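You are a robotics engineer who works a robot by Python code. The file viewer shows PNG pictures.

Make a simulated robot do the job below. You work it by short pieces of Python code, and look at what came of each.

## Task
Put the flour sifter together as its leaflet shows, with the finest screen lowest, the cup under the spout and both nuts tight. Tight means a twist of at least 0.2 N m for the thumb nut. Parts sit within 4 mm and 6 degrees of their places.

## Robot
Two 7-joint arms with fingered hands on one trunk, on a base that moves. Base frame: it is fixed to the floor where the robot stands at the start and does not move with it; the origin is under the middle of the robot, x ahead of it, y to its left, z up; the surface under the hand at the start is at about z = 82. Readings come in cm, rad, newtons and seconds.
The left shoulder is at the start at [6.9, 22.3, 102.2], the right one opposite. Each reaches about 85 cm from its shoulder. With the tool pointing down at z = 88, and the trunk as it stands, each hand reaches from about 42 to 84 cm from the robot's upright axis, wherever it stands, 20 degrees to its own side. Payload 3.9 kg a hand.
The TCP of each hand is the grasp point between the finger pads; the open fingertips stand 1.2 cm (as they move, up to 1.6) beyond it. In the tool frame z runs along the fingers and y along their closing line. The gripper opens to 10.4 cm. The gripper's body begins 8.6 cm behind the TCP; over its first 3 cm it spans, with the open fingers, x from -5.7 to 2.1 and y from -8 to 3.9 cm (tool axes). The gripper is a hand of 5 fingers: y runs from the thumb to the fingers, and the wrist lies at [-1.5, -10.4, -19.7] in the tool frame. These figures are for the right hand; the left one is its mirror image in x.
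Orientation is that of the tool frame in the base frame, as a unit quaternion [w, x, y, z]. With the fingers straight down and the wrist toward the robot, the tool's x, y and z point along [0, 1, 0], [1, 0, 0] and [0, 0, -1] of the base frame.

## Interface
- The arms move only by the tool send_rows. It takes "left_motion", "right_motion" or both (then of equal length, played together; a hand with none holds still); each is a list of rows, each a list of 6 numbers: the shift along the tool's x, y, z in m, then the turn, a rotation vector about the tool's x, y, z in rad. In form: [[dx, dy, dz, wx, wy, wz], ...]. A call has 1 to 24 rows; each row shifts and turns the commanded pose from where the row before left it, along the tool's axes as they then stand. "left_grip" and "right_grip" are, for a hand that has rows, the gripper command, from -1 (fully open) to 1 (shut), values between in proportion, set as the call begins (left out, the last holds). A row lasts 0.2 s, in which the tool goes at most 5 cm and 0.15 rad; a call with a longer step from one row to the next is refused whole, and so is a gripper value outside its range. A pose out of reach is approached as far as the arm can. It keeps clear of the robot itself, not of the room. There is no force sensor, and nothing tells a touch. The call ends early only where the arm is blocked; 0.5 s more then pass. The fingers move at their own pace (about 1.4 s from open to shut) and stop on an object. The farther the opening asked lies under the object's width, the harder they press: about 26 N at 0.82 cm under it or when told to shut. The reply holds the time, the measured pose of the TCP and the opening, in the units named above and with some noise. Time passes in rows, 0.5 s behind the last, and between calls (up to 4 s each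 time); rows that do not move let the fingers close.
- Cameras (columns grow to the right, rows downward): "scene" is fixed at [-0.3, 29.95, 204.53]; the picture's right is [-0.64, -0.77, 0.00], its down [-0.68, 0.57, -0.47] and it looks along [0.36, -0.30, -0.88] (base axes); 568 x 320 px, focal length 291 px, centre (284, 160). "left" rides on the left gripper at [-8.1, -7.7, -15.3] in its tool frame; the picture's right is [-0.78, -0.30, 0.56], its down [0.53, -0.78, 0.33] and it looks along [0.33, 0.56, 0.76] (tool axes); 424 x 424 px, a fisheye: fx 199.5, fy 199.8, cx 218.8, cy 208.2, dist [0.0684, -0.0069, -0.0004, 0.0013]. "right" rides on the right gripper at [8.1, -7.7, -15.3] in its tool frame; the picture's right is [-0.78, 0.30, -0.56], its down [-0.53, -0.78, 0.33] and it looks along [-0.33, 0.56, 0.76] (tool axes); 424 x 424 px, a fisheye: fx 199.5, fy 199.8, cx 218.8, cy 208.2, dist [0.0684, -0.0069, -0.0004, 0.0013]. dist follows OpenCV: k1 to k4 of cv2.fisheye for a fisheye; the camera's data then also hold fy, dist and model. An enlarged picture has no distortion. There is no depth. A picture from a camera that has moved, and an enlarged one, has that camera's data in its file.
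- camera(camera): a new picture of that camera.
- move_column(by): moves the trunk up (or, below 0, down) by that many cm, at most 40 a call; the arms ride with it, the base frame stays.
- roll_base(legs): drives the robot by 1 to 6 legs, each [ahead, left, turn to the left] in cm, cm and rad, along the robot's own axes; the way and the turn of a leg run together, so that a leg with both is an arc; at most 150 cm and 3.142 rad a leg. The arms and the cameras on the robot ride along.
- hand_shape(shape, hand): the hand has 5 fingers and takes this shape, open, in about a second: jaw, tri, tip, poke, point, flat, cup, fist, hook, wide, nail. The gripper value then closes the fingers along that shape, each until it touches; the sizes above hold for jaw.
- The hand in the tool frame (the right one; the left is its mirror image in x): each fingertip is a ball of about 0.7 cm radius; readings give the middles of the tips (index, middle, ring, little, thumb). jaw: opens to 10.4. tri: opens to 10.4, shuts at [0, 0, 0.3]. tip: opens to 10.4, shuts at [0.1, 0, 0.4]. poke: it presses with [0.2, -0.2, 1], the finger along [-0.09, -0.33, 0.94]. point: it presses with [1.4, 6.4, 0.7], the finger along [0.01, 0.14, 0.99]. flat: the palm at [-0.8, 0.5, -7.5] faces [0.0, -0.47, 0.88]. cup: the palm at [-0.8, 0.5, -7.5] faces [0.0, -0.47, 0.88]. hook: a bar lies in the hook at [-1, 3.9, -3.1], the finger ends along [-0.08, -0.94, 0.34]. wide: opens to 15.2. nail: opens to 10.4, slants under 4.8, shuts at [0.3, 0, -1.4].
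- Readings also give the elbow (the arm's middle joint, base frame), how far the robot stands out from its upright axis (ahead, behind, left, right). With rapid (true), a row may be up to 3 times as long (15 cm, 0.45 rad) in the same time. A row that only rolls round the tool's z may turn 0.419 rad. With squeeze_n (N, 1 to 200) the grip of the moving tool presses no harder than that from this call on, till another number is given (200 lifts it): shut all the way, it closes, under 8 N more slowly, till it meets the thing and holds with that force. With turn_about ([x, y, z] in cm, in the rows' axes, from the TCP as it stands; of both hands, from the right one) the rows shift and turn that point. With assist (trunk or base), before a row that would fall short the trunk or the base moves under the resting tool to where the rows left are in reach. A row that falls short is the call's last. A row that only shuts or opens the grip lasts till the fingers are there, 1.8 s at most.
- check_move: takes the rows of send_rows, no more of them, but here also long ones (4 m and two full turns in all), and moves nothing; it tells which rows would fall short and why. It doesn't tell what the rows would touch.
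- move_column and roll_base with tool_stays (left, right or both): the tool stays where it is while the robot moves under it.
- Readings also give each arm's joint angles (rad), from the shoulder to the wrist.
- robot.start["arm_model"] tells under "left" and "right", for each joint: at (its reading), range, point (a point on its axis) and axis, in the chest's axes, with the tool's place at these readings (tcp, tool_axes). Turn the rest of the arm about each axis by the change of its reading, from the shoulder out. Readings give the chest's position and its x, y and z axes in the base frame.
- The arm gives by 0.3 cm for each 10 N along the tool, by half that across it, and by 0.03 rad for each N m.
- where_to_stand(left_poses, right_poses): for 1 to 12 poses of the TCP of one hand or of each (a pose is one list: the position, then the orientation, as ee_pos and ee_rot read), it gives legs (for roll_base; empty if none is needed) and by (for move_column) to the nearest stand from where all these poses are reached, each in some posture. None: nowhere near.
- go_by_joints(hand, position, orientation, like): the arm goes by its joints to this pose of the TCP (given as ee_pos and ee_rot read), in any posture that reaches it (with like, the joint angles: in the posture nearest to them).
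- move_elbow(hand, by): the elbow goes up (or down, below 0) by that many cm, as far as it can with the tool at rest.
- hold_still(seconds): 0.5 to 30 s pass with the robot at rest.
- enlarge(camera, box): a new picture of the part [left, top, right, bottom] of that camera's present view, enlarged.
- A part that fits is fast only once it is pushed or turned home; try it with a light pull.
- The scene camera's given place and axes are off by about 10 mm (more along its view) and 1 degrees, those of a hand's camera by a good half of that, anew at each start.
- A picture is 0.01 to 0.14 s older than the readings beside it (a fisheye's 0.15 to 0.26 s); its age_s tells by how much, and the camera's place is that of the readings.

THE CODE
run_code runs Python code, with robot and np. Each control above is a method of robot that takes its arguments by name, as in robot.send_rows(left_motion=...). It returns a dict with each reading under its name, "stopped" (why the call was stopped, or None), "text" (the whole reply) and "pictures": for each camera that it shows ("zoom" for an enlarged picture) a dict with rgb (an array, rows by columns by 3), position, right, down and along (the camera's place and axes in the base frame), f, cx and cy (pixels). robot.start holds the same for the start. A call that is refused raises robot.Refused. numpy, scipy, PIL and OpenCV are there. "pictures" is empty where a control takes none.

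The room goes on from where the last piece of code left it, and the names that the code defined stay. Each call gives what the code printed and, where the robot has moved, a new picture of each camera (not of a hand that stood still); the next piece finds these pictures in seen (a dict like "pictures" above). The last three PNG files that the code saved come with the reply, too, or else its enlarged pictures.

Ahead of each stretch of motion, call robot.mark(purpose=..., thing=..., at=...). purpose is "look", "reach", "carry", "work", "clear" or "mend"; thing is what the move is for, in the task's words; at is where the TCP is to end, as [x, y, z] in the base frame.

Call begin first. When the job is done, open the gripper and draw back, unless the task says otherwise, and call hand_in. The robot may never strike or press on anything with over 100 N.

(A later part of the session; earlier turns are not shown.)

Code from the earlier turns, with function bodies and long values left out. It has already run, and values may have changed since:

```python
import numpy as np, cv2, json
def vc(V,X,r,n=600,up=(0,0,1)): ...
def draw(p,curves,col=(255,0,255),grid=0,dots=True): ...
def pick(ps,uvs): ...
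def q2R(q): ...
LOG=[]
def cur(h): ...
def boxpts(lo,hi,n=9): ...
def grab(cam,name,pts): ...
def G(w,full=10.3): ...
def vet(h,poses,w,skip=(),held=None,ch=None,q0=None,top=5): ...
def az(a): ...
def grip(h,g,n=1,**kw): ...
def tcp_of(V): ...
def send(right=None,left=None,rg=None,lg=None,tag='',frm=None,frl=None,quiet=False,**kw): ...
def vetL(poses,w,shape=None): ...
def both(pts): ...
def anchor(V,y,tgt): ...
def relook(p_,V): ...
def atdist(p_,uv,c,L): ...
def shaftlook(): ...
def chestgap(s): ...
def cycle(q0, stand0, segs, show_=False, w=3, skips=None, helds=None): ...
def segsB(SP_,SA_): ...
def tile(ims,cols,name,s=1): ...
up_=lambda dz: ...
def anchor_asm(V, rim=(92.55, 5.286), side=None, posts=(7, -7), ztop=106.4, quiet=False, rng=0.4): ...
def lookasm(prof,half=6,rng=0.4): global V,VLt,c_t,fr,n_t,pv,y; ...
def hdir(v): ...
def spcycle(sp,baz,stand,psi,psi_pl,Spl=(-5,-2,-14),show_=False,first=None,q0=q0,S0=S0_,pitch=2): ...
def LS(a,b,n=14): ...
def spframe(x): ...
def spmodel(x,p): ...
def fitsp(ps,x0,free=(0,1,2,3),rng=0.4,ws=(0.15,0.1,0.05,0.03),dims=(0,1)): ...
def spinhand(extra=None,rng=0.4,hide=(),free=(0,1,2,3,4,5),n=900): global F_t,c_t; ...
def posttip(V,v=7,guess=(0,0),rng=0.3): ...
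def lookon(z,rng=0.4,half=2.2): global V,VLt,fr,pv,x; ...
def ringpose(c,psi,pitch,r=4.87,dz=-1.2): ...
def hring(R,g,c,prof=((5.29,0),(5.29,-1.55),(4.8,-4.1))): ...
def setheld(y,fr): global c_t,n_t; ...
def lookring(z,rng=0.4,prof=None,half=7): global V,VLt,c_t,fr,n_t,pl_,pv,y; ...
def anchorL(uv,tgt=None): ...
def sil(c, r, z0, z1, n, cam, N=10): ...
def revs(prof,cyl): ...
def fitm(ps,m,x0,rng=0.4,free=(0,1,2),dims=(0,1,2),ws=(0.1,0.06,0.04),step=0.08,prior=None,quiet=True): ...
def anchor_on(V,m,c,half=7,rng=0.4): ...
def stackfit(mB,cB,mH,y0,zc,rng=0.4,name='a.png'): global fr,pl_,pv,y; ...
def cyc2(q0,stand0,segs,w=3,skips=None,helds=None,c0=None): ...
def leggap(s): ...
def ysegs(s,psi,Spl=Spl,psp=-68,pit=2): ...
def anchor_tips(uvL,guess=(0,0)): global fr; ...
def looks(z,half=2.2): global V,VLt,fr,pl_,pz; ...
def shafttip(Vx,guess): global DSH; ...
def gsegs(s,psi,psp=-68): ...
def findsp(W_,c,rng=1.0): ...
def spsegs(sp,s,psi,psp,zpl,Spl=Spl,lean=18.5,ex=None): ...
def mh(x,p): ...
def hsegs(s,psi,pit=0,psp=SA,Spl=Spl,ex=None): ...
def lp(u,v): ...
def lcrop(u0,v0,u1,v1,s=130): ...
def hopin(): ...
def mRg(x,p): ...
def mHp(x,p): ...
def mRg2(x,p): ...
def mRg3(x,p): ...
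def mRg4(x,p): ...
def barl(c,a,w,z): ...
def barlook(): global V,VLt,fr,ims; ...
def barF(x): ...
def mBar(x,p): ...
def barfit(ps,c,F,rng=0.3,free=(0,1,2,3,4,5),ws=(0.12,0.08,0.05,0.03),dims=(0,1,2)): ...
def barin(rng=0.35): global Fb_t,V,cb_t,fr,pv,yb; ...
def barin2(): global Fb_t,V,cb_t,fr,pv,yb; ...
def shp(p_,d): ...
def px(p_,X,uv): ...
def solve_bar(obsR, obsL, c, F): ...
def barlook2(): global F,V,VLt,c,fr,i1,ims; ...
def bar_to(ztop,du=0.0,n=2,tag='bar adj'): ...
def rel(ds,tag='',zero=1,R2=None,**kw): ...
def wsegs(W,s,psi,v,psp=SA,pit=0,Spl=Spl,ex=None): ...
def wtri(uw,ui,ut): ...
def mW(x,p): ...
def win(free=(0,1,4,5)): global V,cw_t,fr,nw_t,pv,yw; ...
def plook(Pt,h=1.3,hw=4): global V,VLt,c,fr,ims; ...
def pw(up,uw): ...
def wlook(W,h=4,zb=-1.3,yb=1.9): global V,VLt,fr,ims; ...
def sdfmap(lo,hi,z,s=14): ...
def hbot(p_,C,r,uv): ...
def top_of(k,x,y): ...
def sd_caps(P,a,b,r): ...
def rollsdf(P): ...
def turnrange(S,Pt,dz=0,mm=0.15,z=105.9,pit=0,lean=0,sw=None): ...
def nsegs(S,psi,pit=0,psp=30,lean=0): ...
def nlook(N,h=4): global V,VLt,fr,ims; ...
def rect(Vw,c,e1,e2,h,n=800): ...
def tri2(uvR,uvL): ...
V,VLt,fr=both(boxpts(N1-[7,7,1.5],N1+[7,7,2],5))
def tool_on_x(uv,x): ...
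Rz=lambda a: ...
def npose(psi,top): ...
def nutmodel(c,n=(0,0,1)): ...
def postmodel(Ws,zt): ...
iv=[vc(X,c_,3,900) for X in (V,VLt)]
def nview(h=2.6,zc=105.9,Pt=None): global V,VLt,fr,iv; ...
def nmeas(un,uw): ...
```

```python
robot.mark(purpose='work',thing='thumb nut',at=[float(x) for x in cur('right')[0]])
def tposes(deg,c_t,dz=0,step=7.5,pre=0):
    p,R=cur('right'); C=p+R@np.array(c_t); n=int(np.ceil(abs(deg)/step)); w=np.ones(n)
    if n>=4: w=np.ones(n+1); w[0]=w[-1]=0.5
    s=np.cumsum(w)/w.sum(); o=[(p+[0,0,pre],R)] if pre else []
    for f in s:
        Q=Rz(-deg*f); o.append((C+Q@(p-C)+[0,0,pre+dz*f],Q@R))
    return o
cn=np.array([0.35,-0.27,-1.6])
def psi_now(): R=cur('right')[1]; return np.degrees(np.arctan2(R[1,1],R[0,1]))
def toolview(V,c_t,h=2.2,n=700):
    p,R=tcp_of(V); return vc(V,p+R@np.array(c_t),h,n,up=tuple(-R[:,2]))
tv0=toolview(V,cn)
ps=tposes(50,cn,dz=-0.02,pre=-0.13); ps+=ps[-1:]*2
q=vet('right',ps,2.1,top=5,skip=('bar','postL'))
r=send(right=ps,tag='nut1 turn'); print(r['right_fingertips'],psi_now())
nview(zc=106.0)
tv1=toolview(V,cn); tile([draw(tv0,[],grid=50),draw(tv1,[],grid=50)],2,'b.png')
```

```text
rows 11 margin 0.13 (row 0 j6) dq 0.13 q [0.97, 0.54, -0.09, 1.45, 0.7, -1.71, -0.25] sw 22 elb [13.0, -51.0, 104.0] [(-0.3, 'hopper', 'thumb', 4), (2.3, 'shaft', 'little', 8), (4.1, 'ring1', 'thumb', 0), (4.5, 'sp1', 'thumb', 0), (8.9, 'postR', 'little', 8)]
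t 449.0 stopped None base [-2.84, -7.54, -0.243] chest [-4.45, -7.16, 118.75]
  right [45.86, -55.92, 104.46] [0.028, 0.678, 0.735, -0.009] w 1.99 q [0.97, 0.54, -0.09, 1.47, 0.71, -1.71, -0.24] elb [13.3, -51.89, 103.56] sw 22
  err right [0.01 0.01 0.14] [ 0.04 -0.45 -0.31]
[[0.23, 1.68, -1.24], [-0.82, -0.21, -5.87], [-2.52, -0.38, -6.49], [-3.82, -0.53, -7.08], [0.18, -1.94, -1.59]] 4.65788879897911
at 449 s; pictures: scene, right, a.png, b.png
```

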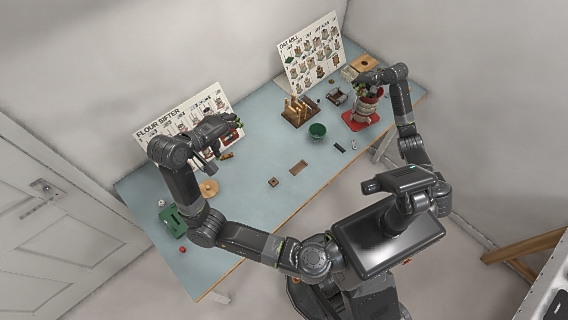

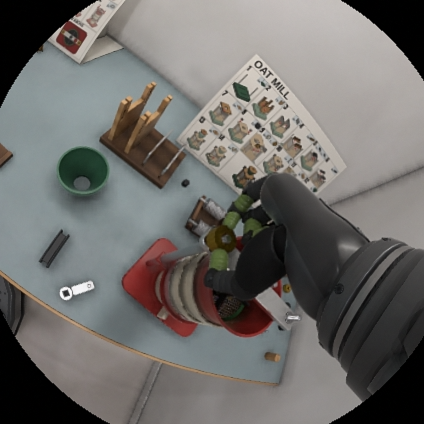

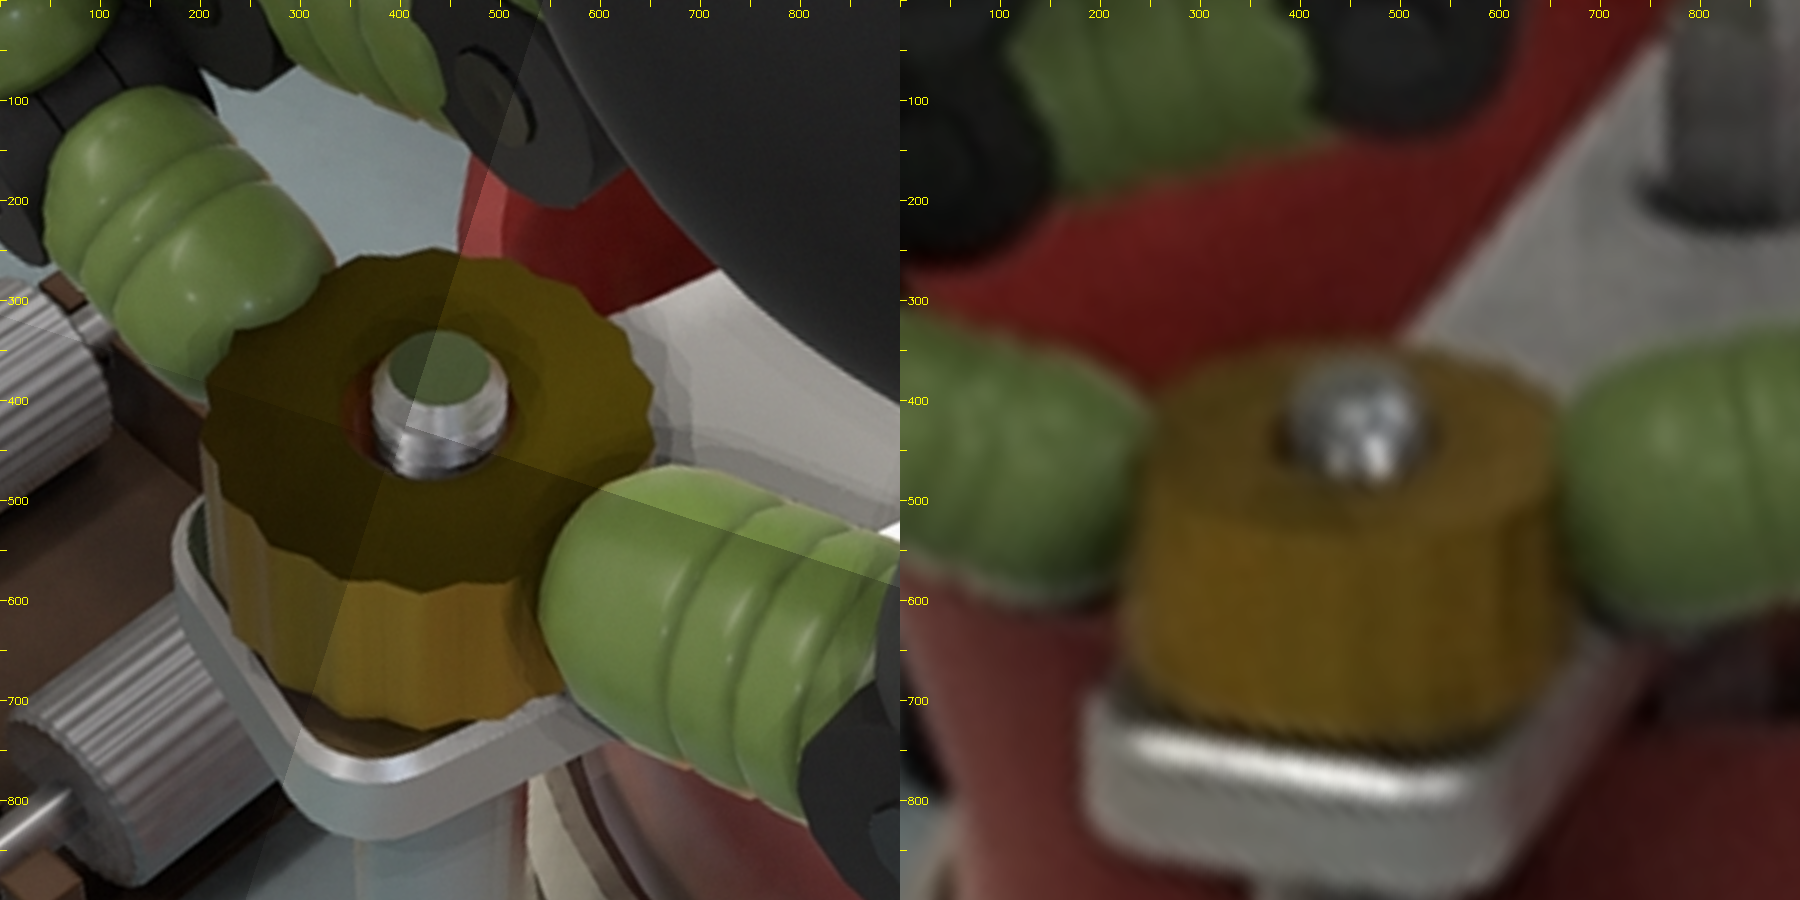

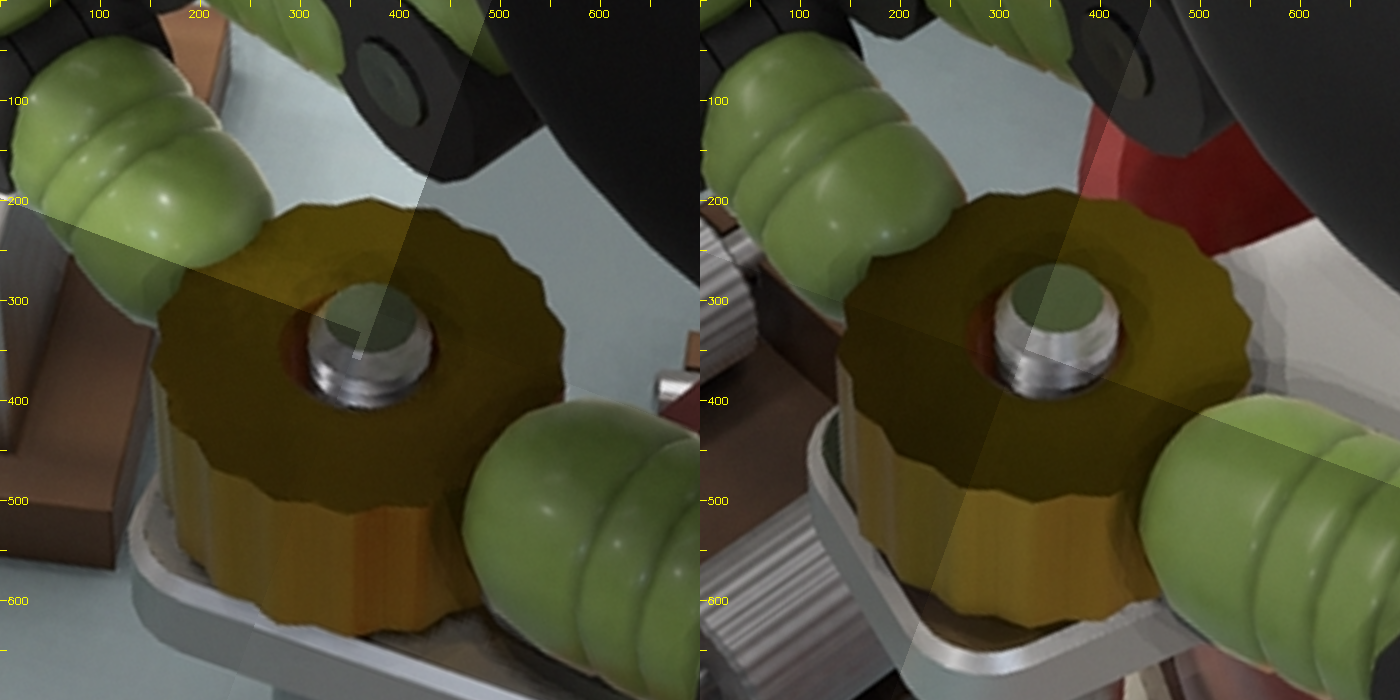

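```python
ps=tposes(52,cn,dz=0.0); ps+=ps[-1:]*2
q=vet('right',ps,2.1,top=5,skip=('bar','postL','hopper'))
r=send(right=ps,tag='nut1 turn',rg=1,squeeze_n=12); print(r['right_fingertips'],psi_now(),r["right joints allow a turn about the tool's z of"])
nview(zc=106.0)
tv0=tv1; tv1=toolview(V,cn); tile([draw(tv0,[],grid=50),draw(tv1,[],grid=50)],2,'b.png')
```

```text
rows 10 margin 0.11 (row 7 j6) dq 0.12 q [0.98, 0.42, -0.23, 1.55, 0.09, -1.9, 0.54] sw 25 elb [16.0, -48.0, 103.0] [(1.3, 'shaft', 'little', 4), (4.2, 'ring1', 'index', 6), (4.8, 'sp1', 'index', 7), (7.3, 'postR', 'little', 6), (10.8, 'funnel', 'index', 4)]
t 451.6 stopped None base [-2.84, -7.55, -0.243] chest [-4.39, -7.14, 118.67]
  right [45.38, -55.96, 104.54] [0.021, 0.929, 0.368, -0.021] w 2.01 q [0.99, 0.42, -0.23, 1.56, 0.1, -1.91, 0.54] elb [15.59, -48.57, 102.94] sw 25
  err right [-0.03  0.07  0.08] [0.   0.09 0.6 ]
[[0.23, 1.68, -1.24], [-0.82, -0.21, -5.87], [-2.52, -0.38, -6.49], [-3.82, -0.53, -7.08], [0.28, -2.01, -1.47]] -46.74363930399991 [0.349, -2.094]
at 452 s; pictures: scene, right, a.png, b.png
```

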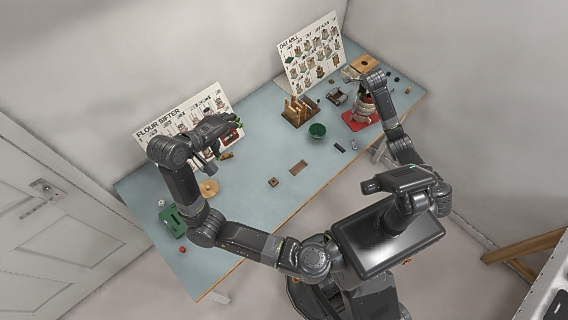

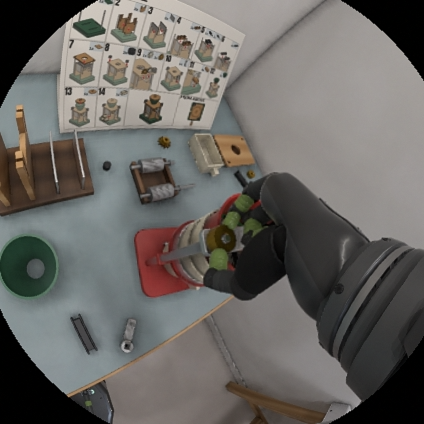

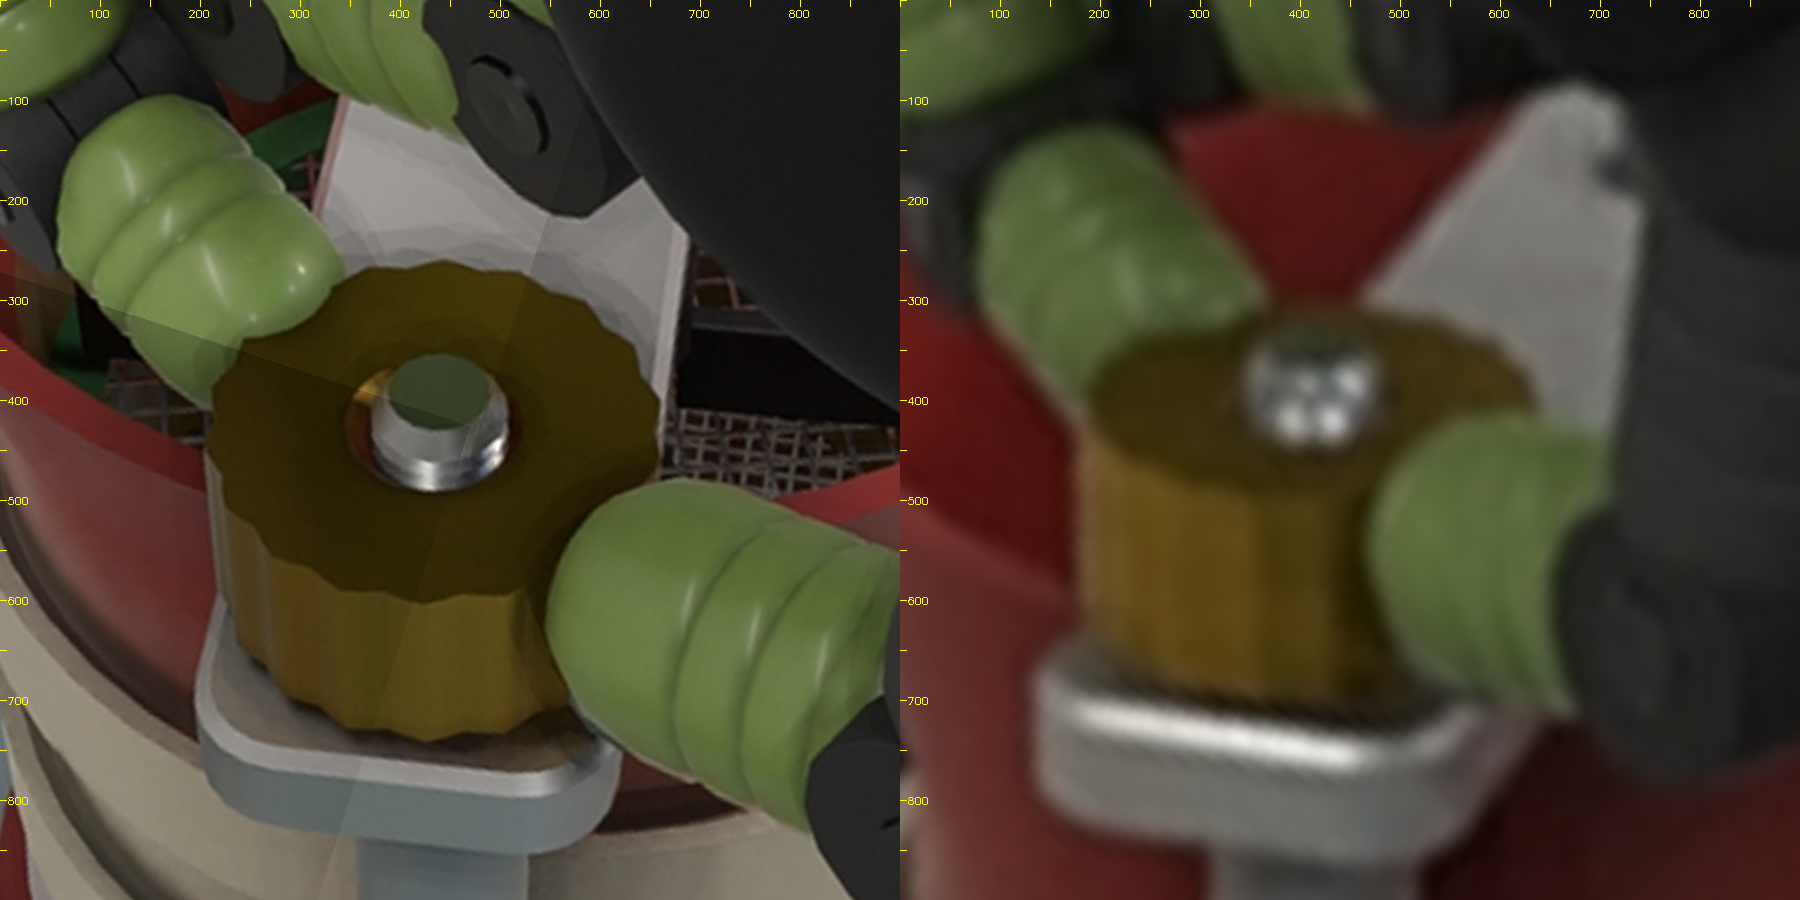

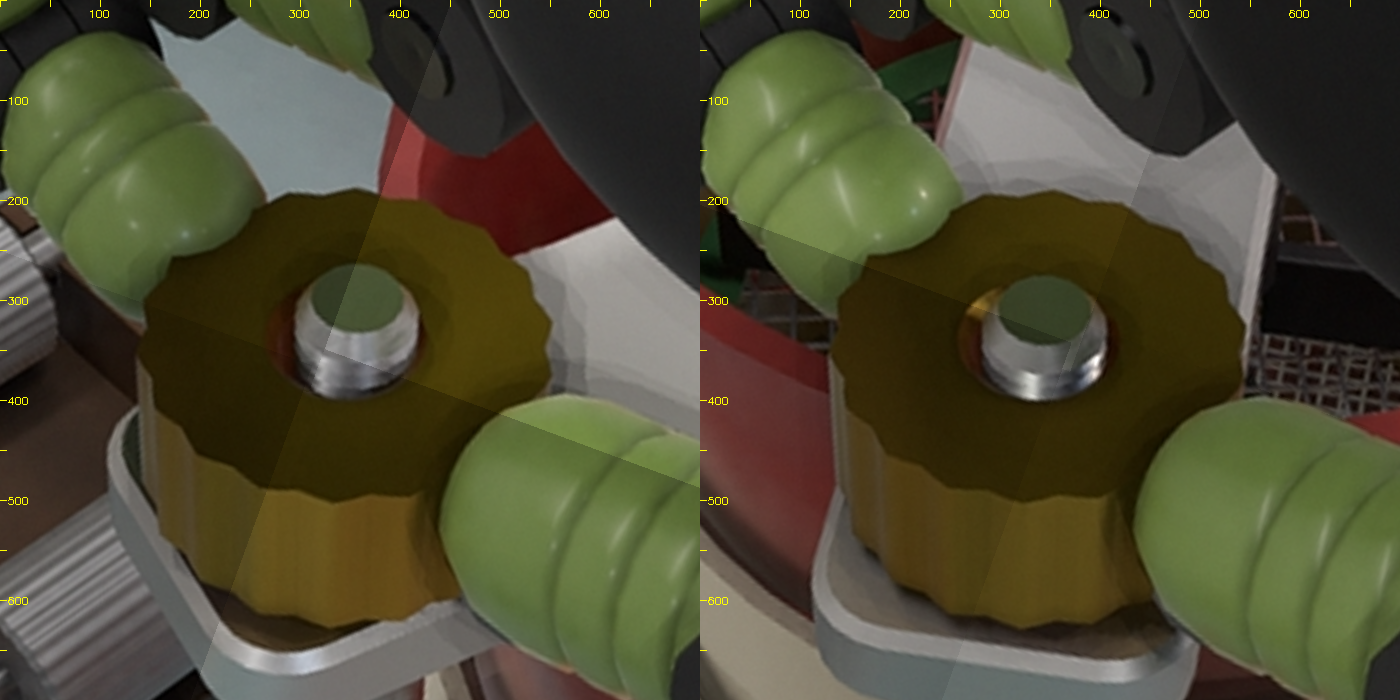

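```python
r=grip('right',G(3.6),n=1); r=rel([[0,0,0]],'settle',zero=0)
nview(zc=106.0)
tv0=tv1; tv1=toolview(V,cn); tile([draw(tv0,[],grid=50),draw(tv1,[],grid=50)],2,'b.png')
for t,l,_ in LOG[-8:]:
    R=q2R(l['right_ee_rot']); print(t,np.round(np.array(l['right_ee_pos'])+R@cn,2),l['chest position'],l['left_ee_pos'])
```

```text
grip t 453.2 None w 3.65 [[0.14, 2.51, -1.37], [-0.92, -0.4, -4.72], [-2.52, -0.61, -5.74], [-3.63, -0.84, -6.45], [0.21, -2.72, -1.47]]
t 453.6 stopped None base [-2.84, -7.55, -0.243] chest [-4.38, -7.16, 118.67]
  right [45.37, -56.08, 104.41] [0.021, 0.929, 0.368, -0.022] w 3.65 q [0.98, 0.43, -0.23, 1.56, 0.1, -1.91, 0.54] elb [15.99, -48.89, 102.74] sw 25
  err right [0.01 0.01 0.01] [0. 0. 0.]
[[0.14, 2.51, -1.37], [-0.92, -0.4, -4.72], [-2.48, -0.73, -5.66], [-3.66, -0.79, -6.18], [0.21, -2.72, -1.47]]
nut1 near tip [ 45.7  -55.62 107.65] [-4.29, -7.2, 118.7] [45.51, 11.48, 131.9]
nut1 on tip [ 45.48 -55.65 106.79] [-4.3, -7.2, 118.7] [45.5, 11.47, 131.92]
nut1 slide [ 45.6  -55.58 106.44] [-4.31, -7.21, 118.7] [45.5, 11.46, 131.92]
nut1 slide2 [ 45.51 -55.52 106.04] [-4.31, -7.22, 118.7] [45.49, 11.44, 131.92]
nut1 turn [ 45.52 -55.51 106.03] [-4.45, -7.16, 118.75] [45.49, 11.47, 131.91]
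nut1 turn [ 45.49 -55.44 106.11] [-4.39, -7.14, 118.67] [45.42, 11.58, 131.86]
grip [ 45.47 -55.57 105.97] [-4.38, -7.17, 118.67] [45.43, 11.54, 131.86]
settle [ 45.48 -55.56 105.98] [-4.38, -7.16, 118.67] [45.43, 11.55, 131.86]
at 454 s; pictures: scene, right, a.png, b.png
```

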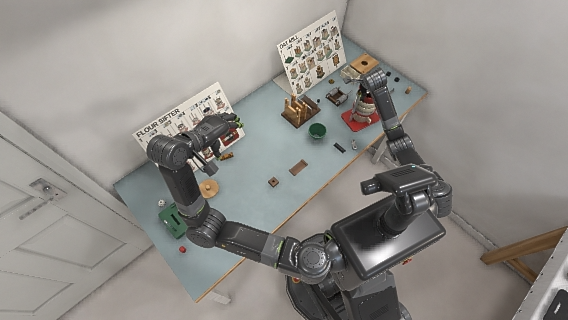

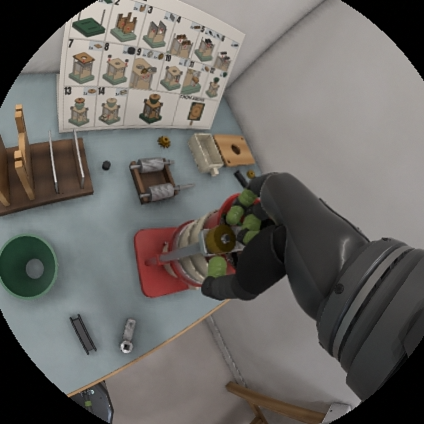

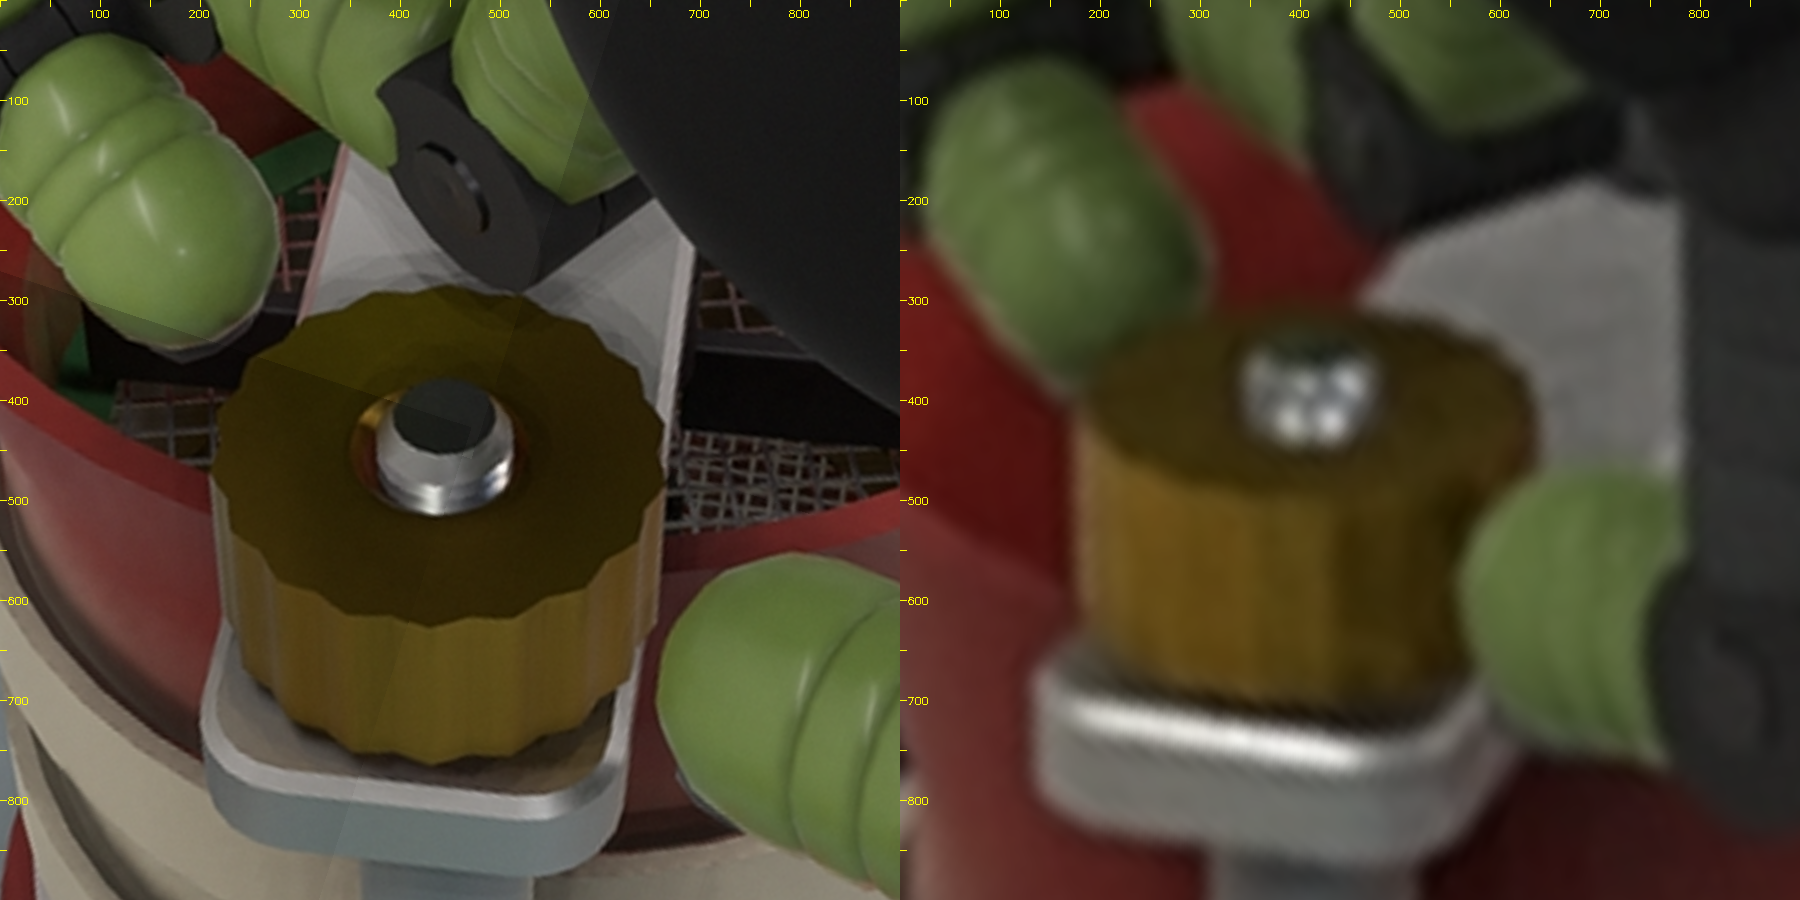

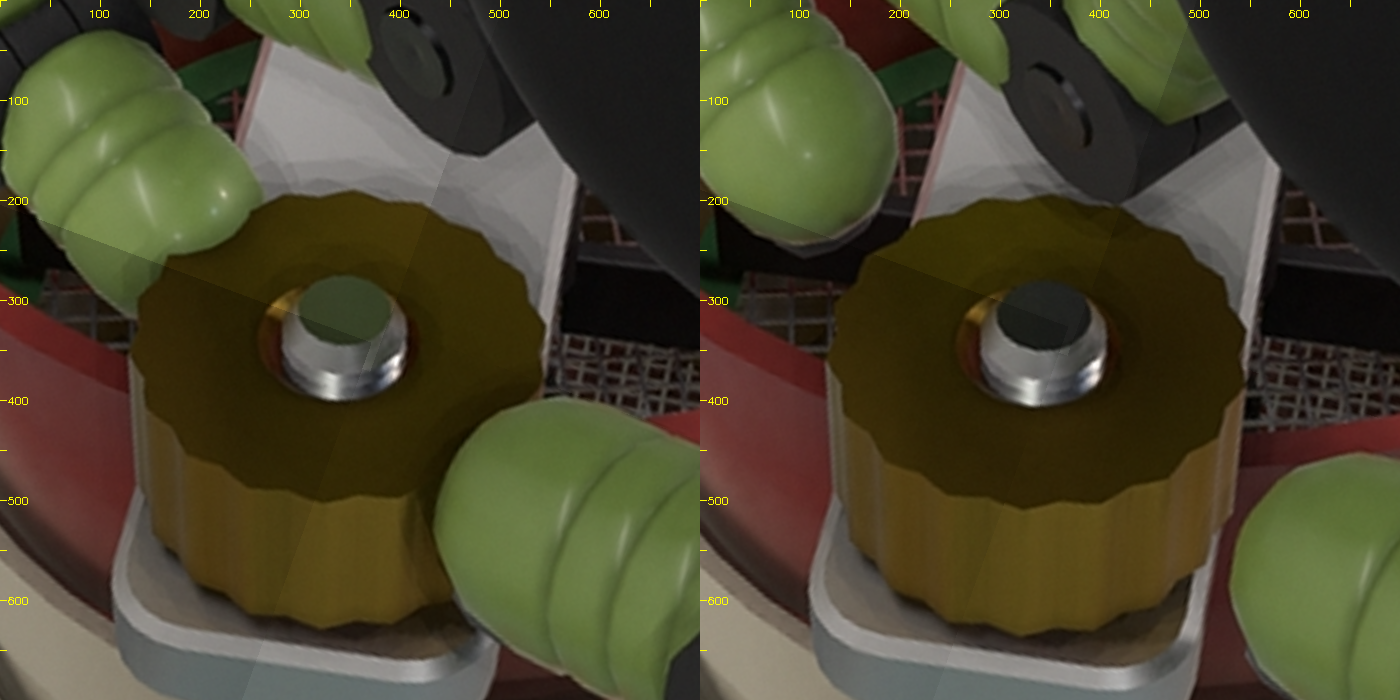

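```python
def tv_now(h=2.2):
    global V,fr
    p,R=cur('right'); c_=p+R@cn; V=grab('right','tmp',boxpts(c_-[2.5,2.5,2],c_+[2.5,2.5,1.5],3)); fr=tcp_of(V); return toolview(V,cn,h)
ps=tposes(-105,cn,step=8); ps+=ps[-1:]
q=vet('right',ps,3.6,top=5,skip=('bar','postL','hopper'))
r=send(right=ps,tag='nut1 back'); print(psi_now())
tv0=tv_now(); tile([draw(tv1,[],grid=50),draw(tv0,[],grid=50)],2,'b.png')
```

```text
rows 16 margin 0.13 (row 14 j6) dq 0.14 q [1.25, 0.53, -0.18, 0.88, 1.11, -1.88, -1.22] sw 20 elb [17.0, -52.0, 111.0] [(1.2, 'shaft', 'little', 1), (4.0, 'sp1', 'thumb', 14), (4.2, 'ring1', 'index', 0), (7.3, 'postR', 'little', 0), (10.8, 'funnel', 'index', 0)]
t 457.7 stopped None base [-2.84, -7.54, -0.243] chest [-4.36, -7.2, 118.68]
  right [45.96, -55.66, 104.23] [0.029, 0.276, 0.961, 0.003] w 3.65 q [1.24, 0.53, -0.18, 0.9, 1.12, -1.88, -1.2] elb [16.65, -52.16, 110.44] sw 21
  err right [-0.06 -0.13 -0.18] [ 0.02  0.15 -0.27]
57.985515676278844
at 458 s; pictures: scene, right, b.png
```

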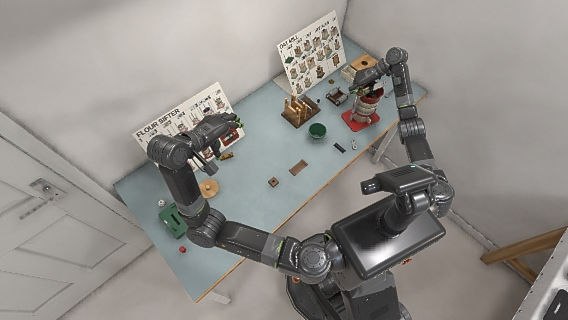

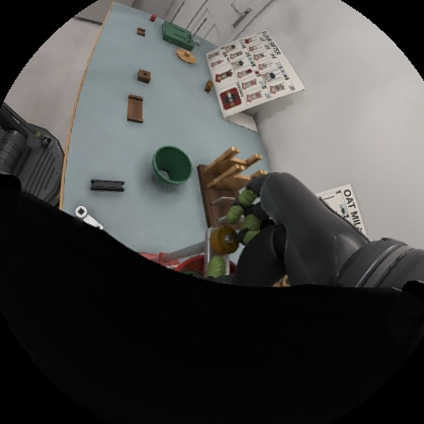

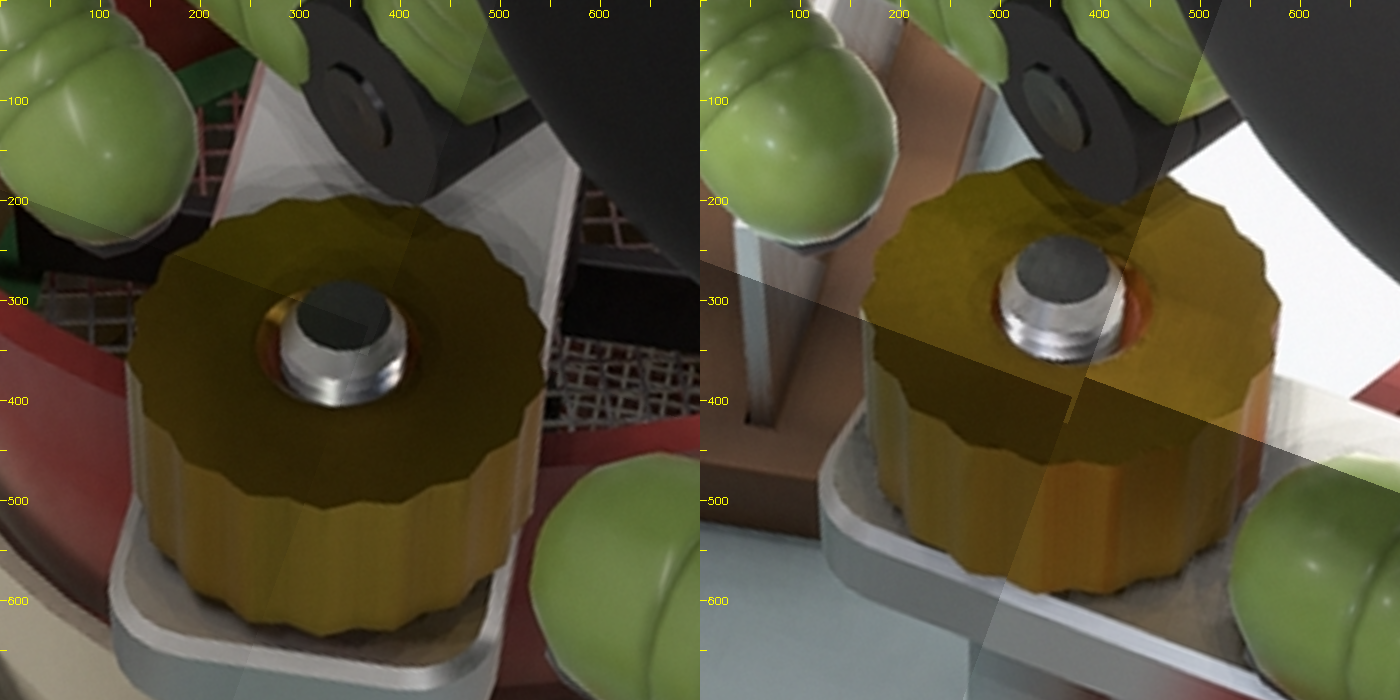

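```python
p,R=cur('right'); d=R@np.array([-0.2,0.05,0])+[0,0,0.1]
r=rel([d],'nut1 trim',zero=1)
r=grip('right',1,squeeze_n=14)
tv0=tv_now()
ps=tposes(105,cn,step=8); ps+=ps[-1:]*2
r=send(right=ps,tag='nut1 turn'); print(psi_now(),r['right_fingertips'])
tv1=tv_now(); tile([draw(tv0,[],grid=50),draw(tv1,[],grid=50)],2,'b.png')
```

```text
t 458.3 stopped None base [-2.84, -7.55, -0.243] chest [-4.35, -7.19, 118.68]
  right [46.19, -55.59, 104.29] [0.029, 0.276, 0.961, 0.003] w 3.65 q [1.25, 0.53, -0.19, 0.88, 1.11, -1.88, -1.21] elb [16.76, -51.87, 110.67] sw 21
  err right [ 0.03  0.13 -0.05] [0. 0. 0.]
[[0.14, 2.51, -1.37], [-0.92, -0.4, -4.72], [-2.48, -0.73, -5.66], [-3.66, -0.79, -6.18], [0.21, -2.72, -1.47]]
grip t 459.8 None w 2.05 [[0.3, 1.7, -1.38], [-0.82, -0.34, -5.32], [-2.51, -0.68, -6.07], [-3.72, -0.82, -6.59], [0.29, -2.02, -1.54]]
t 463.4 stopped None base [-2.85, -7.54, -0.243] chest [-4.52, -7.08, 118.86]
  right [45.35, -56.13, 104.54] [0.022, 0.931, 0.365, -0.016] w 1.94 q [0.99, 0.44, -0.25, 1.56, 0.12, -1.9, 0.56] elb [15.46, -49.18, 103.0] sw 26
  err right [-0.17  0.12  0.15] [-0.09 -0.58  0.02]
-47.146064627554054 [[0.27, 1.54, -1.28], [-0.79, -0.23, -5.89], [-2.48, -0.43, -6.42], [-3.73, -0.61, -7.02], [0.2, -2.0, -1.31]]
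at 463 s; pictures: scene, right, b.png
```

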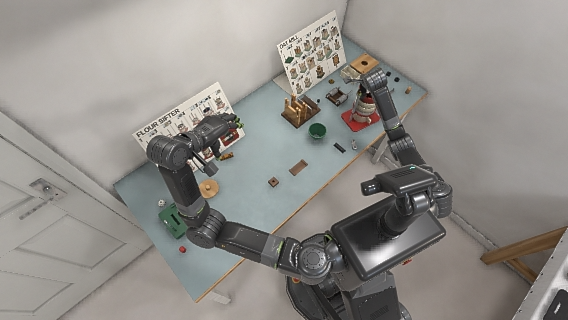

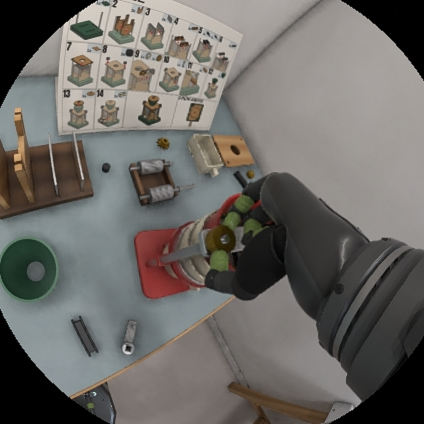

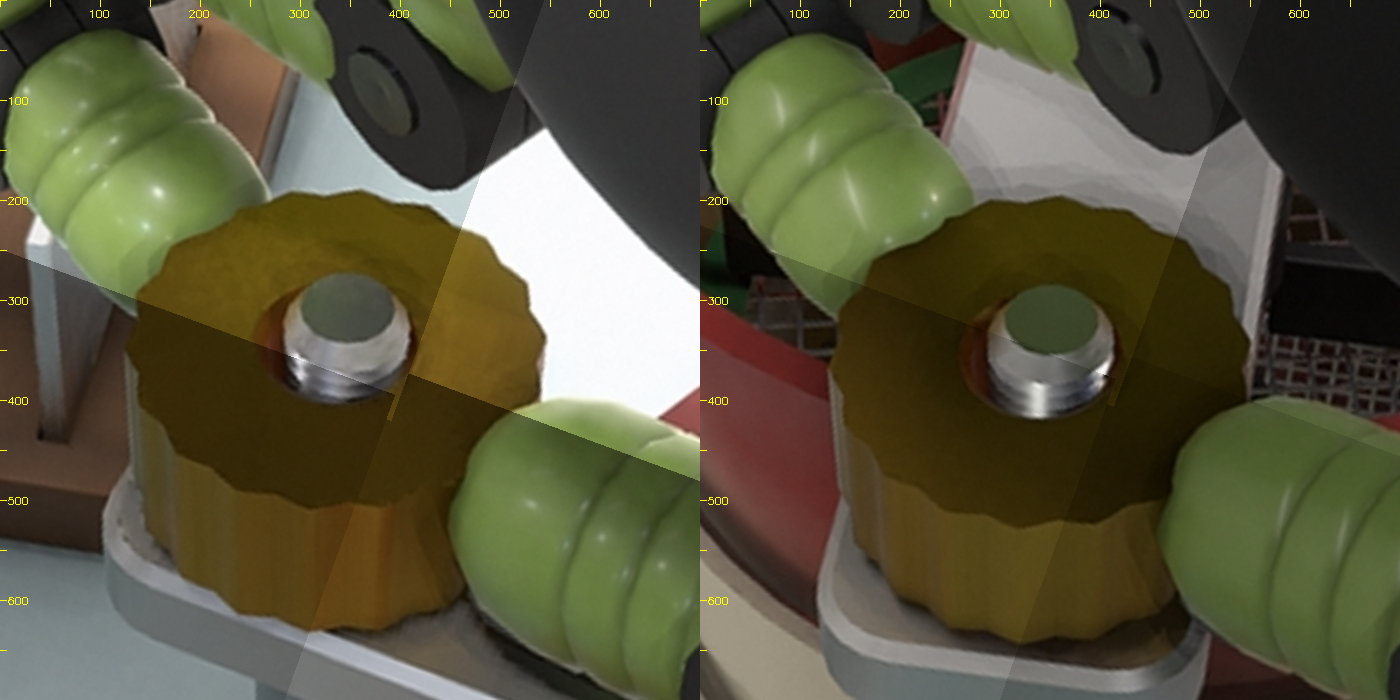

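```python
nview(zc=106.0); iv0=iv
r=rel([[0,0,0.15],[0,0,0.3],[0,0,0.4]],'light pull',zero=2,rg=1,squeeze_n=6)
nview(zc=106.0)
tile([draw(i,[],grid=50) for i in iv0+iv],2,'a.png')
```

```text
t 464.5 stopped None base [-2.84, -7.55, -0.243] chest [-4.48, -7.07, 118.82]
  right [45.45, -56.08, 104.6] [0.022, 0.931, 0.365, -0.018] w 1.91 q [0.99, 0.44, -0.25, 1.56, 0.12, -1.9, 0.56] elb [15.61, -48.94, 103.28] sw 26
  err right [ 0.1   0.05 -0.34] [-0.08  0.21 -0.01]
[[0.27, 1.54, -1.28], [-0.79, -0.23, -5.89], [-2.48, -0.43, -6.42], [-3.73, -0.61, -7.02], [0.2, -2.0, -1.31]]
at 465 s; pictures: scene, a.png
```

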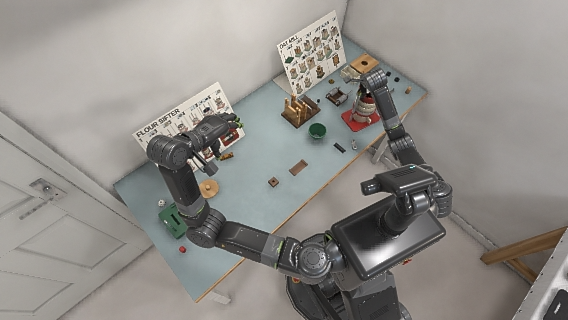

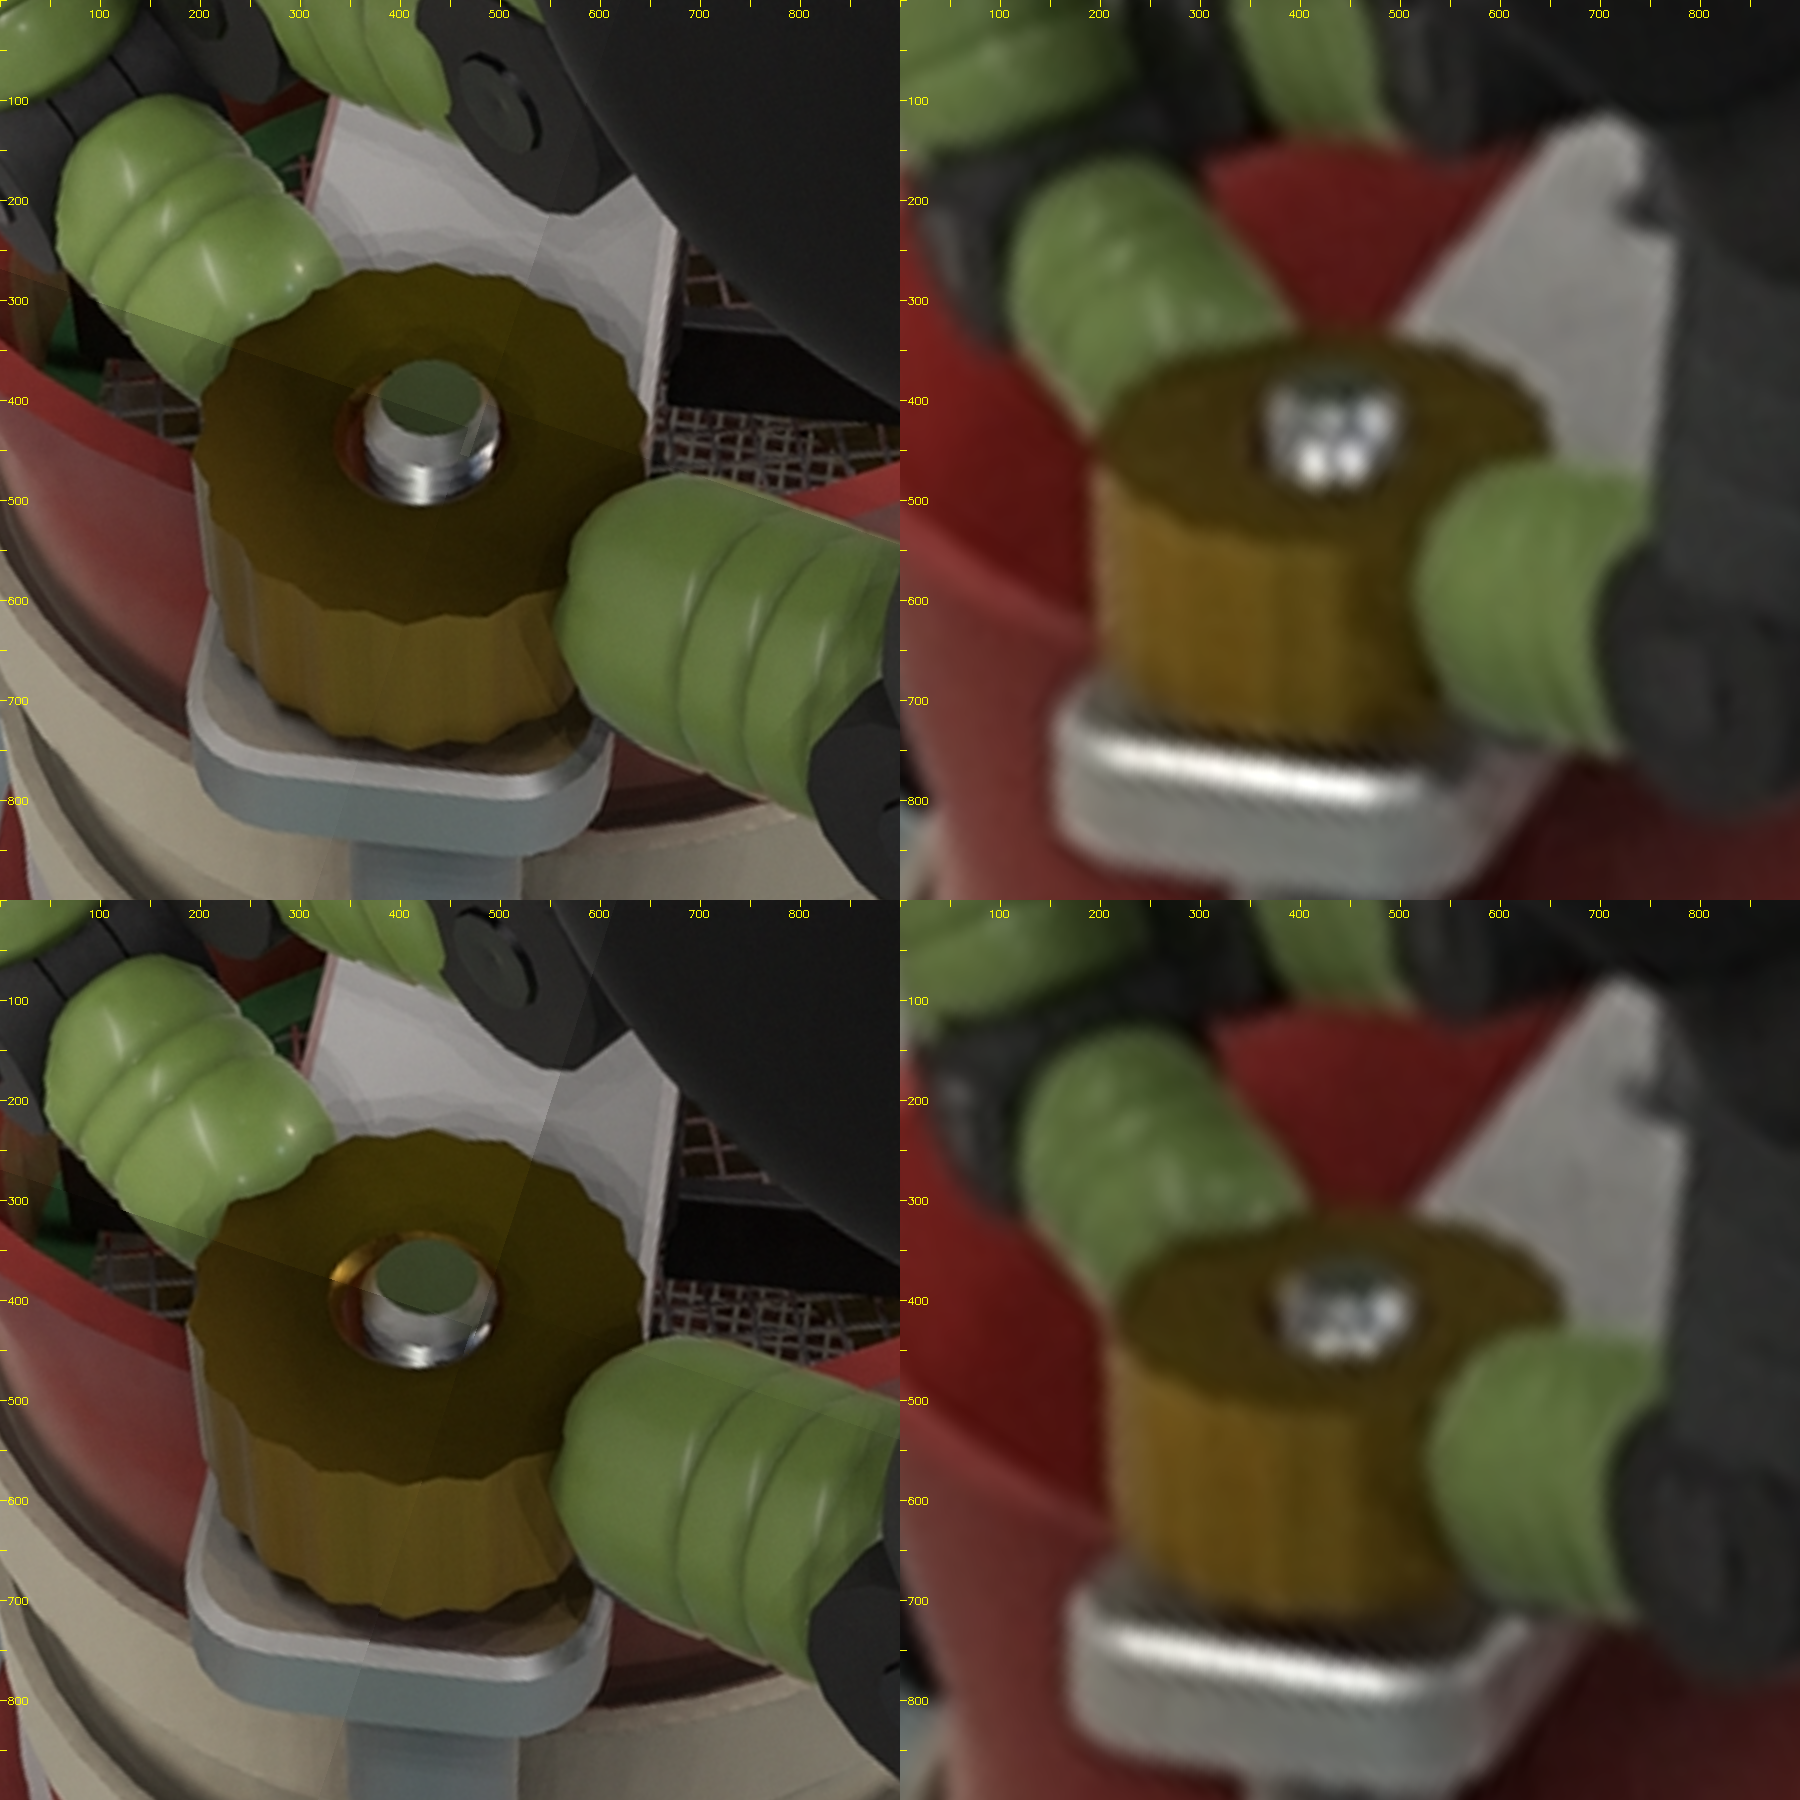

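```python
c=robot.camera(camera='left'); pl=c['pictures']['left']
from PIL import Image
Image.fromarray(pl['rgb']).resize((1272,1272),Image.LANCZOS).save('b.png')
import glob,os
print(sorted([(os.path.basename(f)) for f in glob.glob('*.png')]))
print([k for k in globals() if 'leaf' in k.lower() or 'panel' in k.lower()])
```

```text
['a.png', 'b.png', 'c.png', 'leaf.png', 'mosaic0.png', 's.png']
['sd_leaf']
at 465 s; pictures: b.png
```

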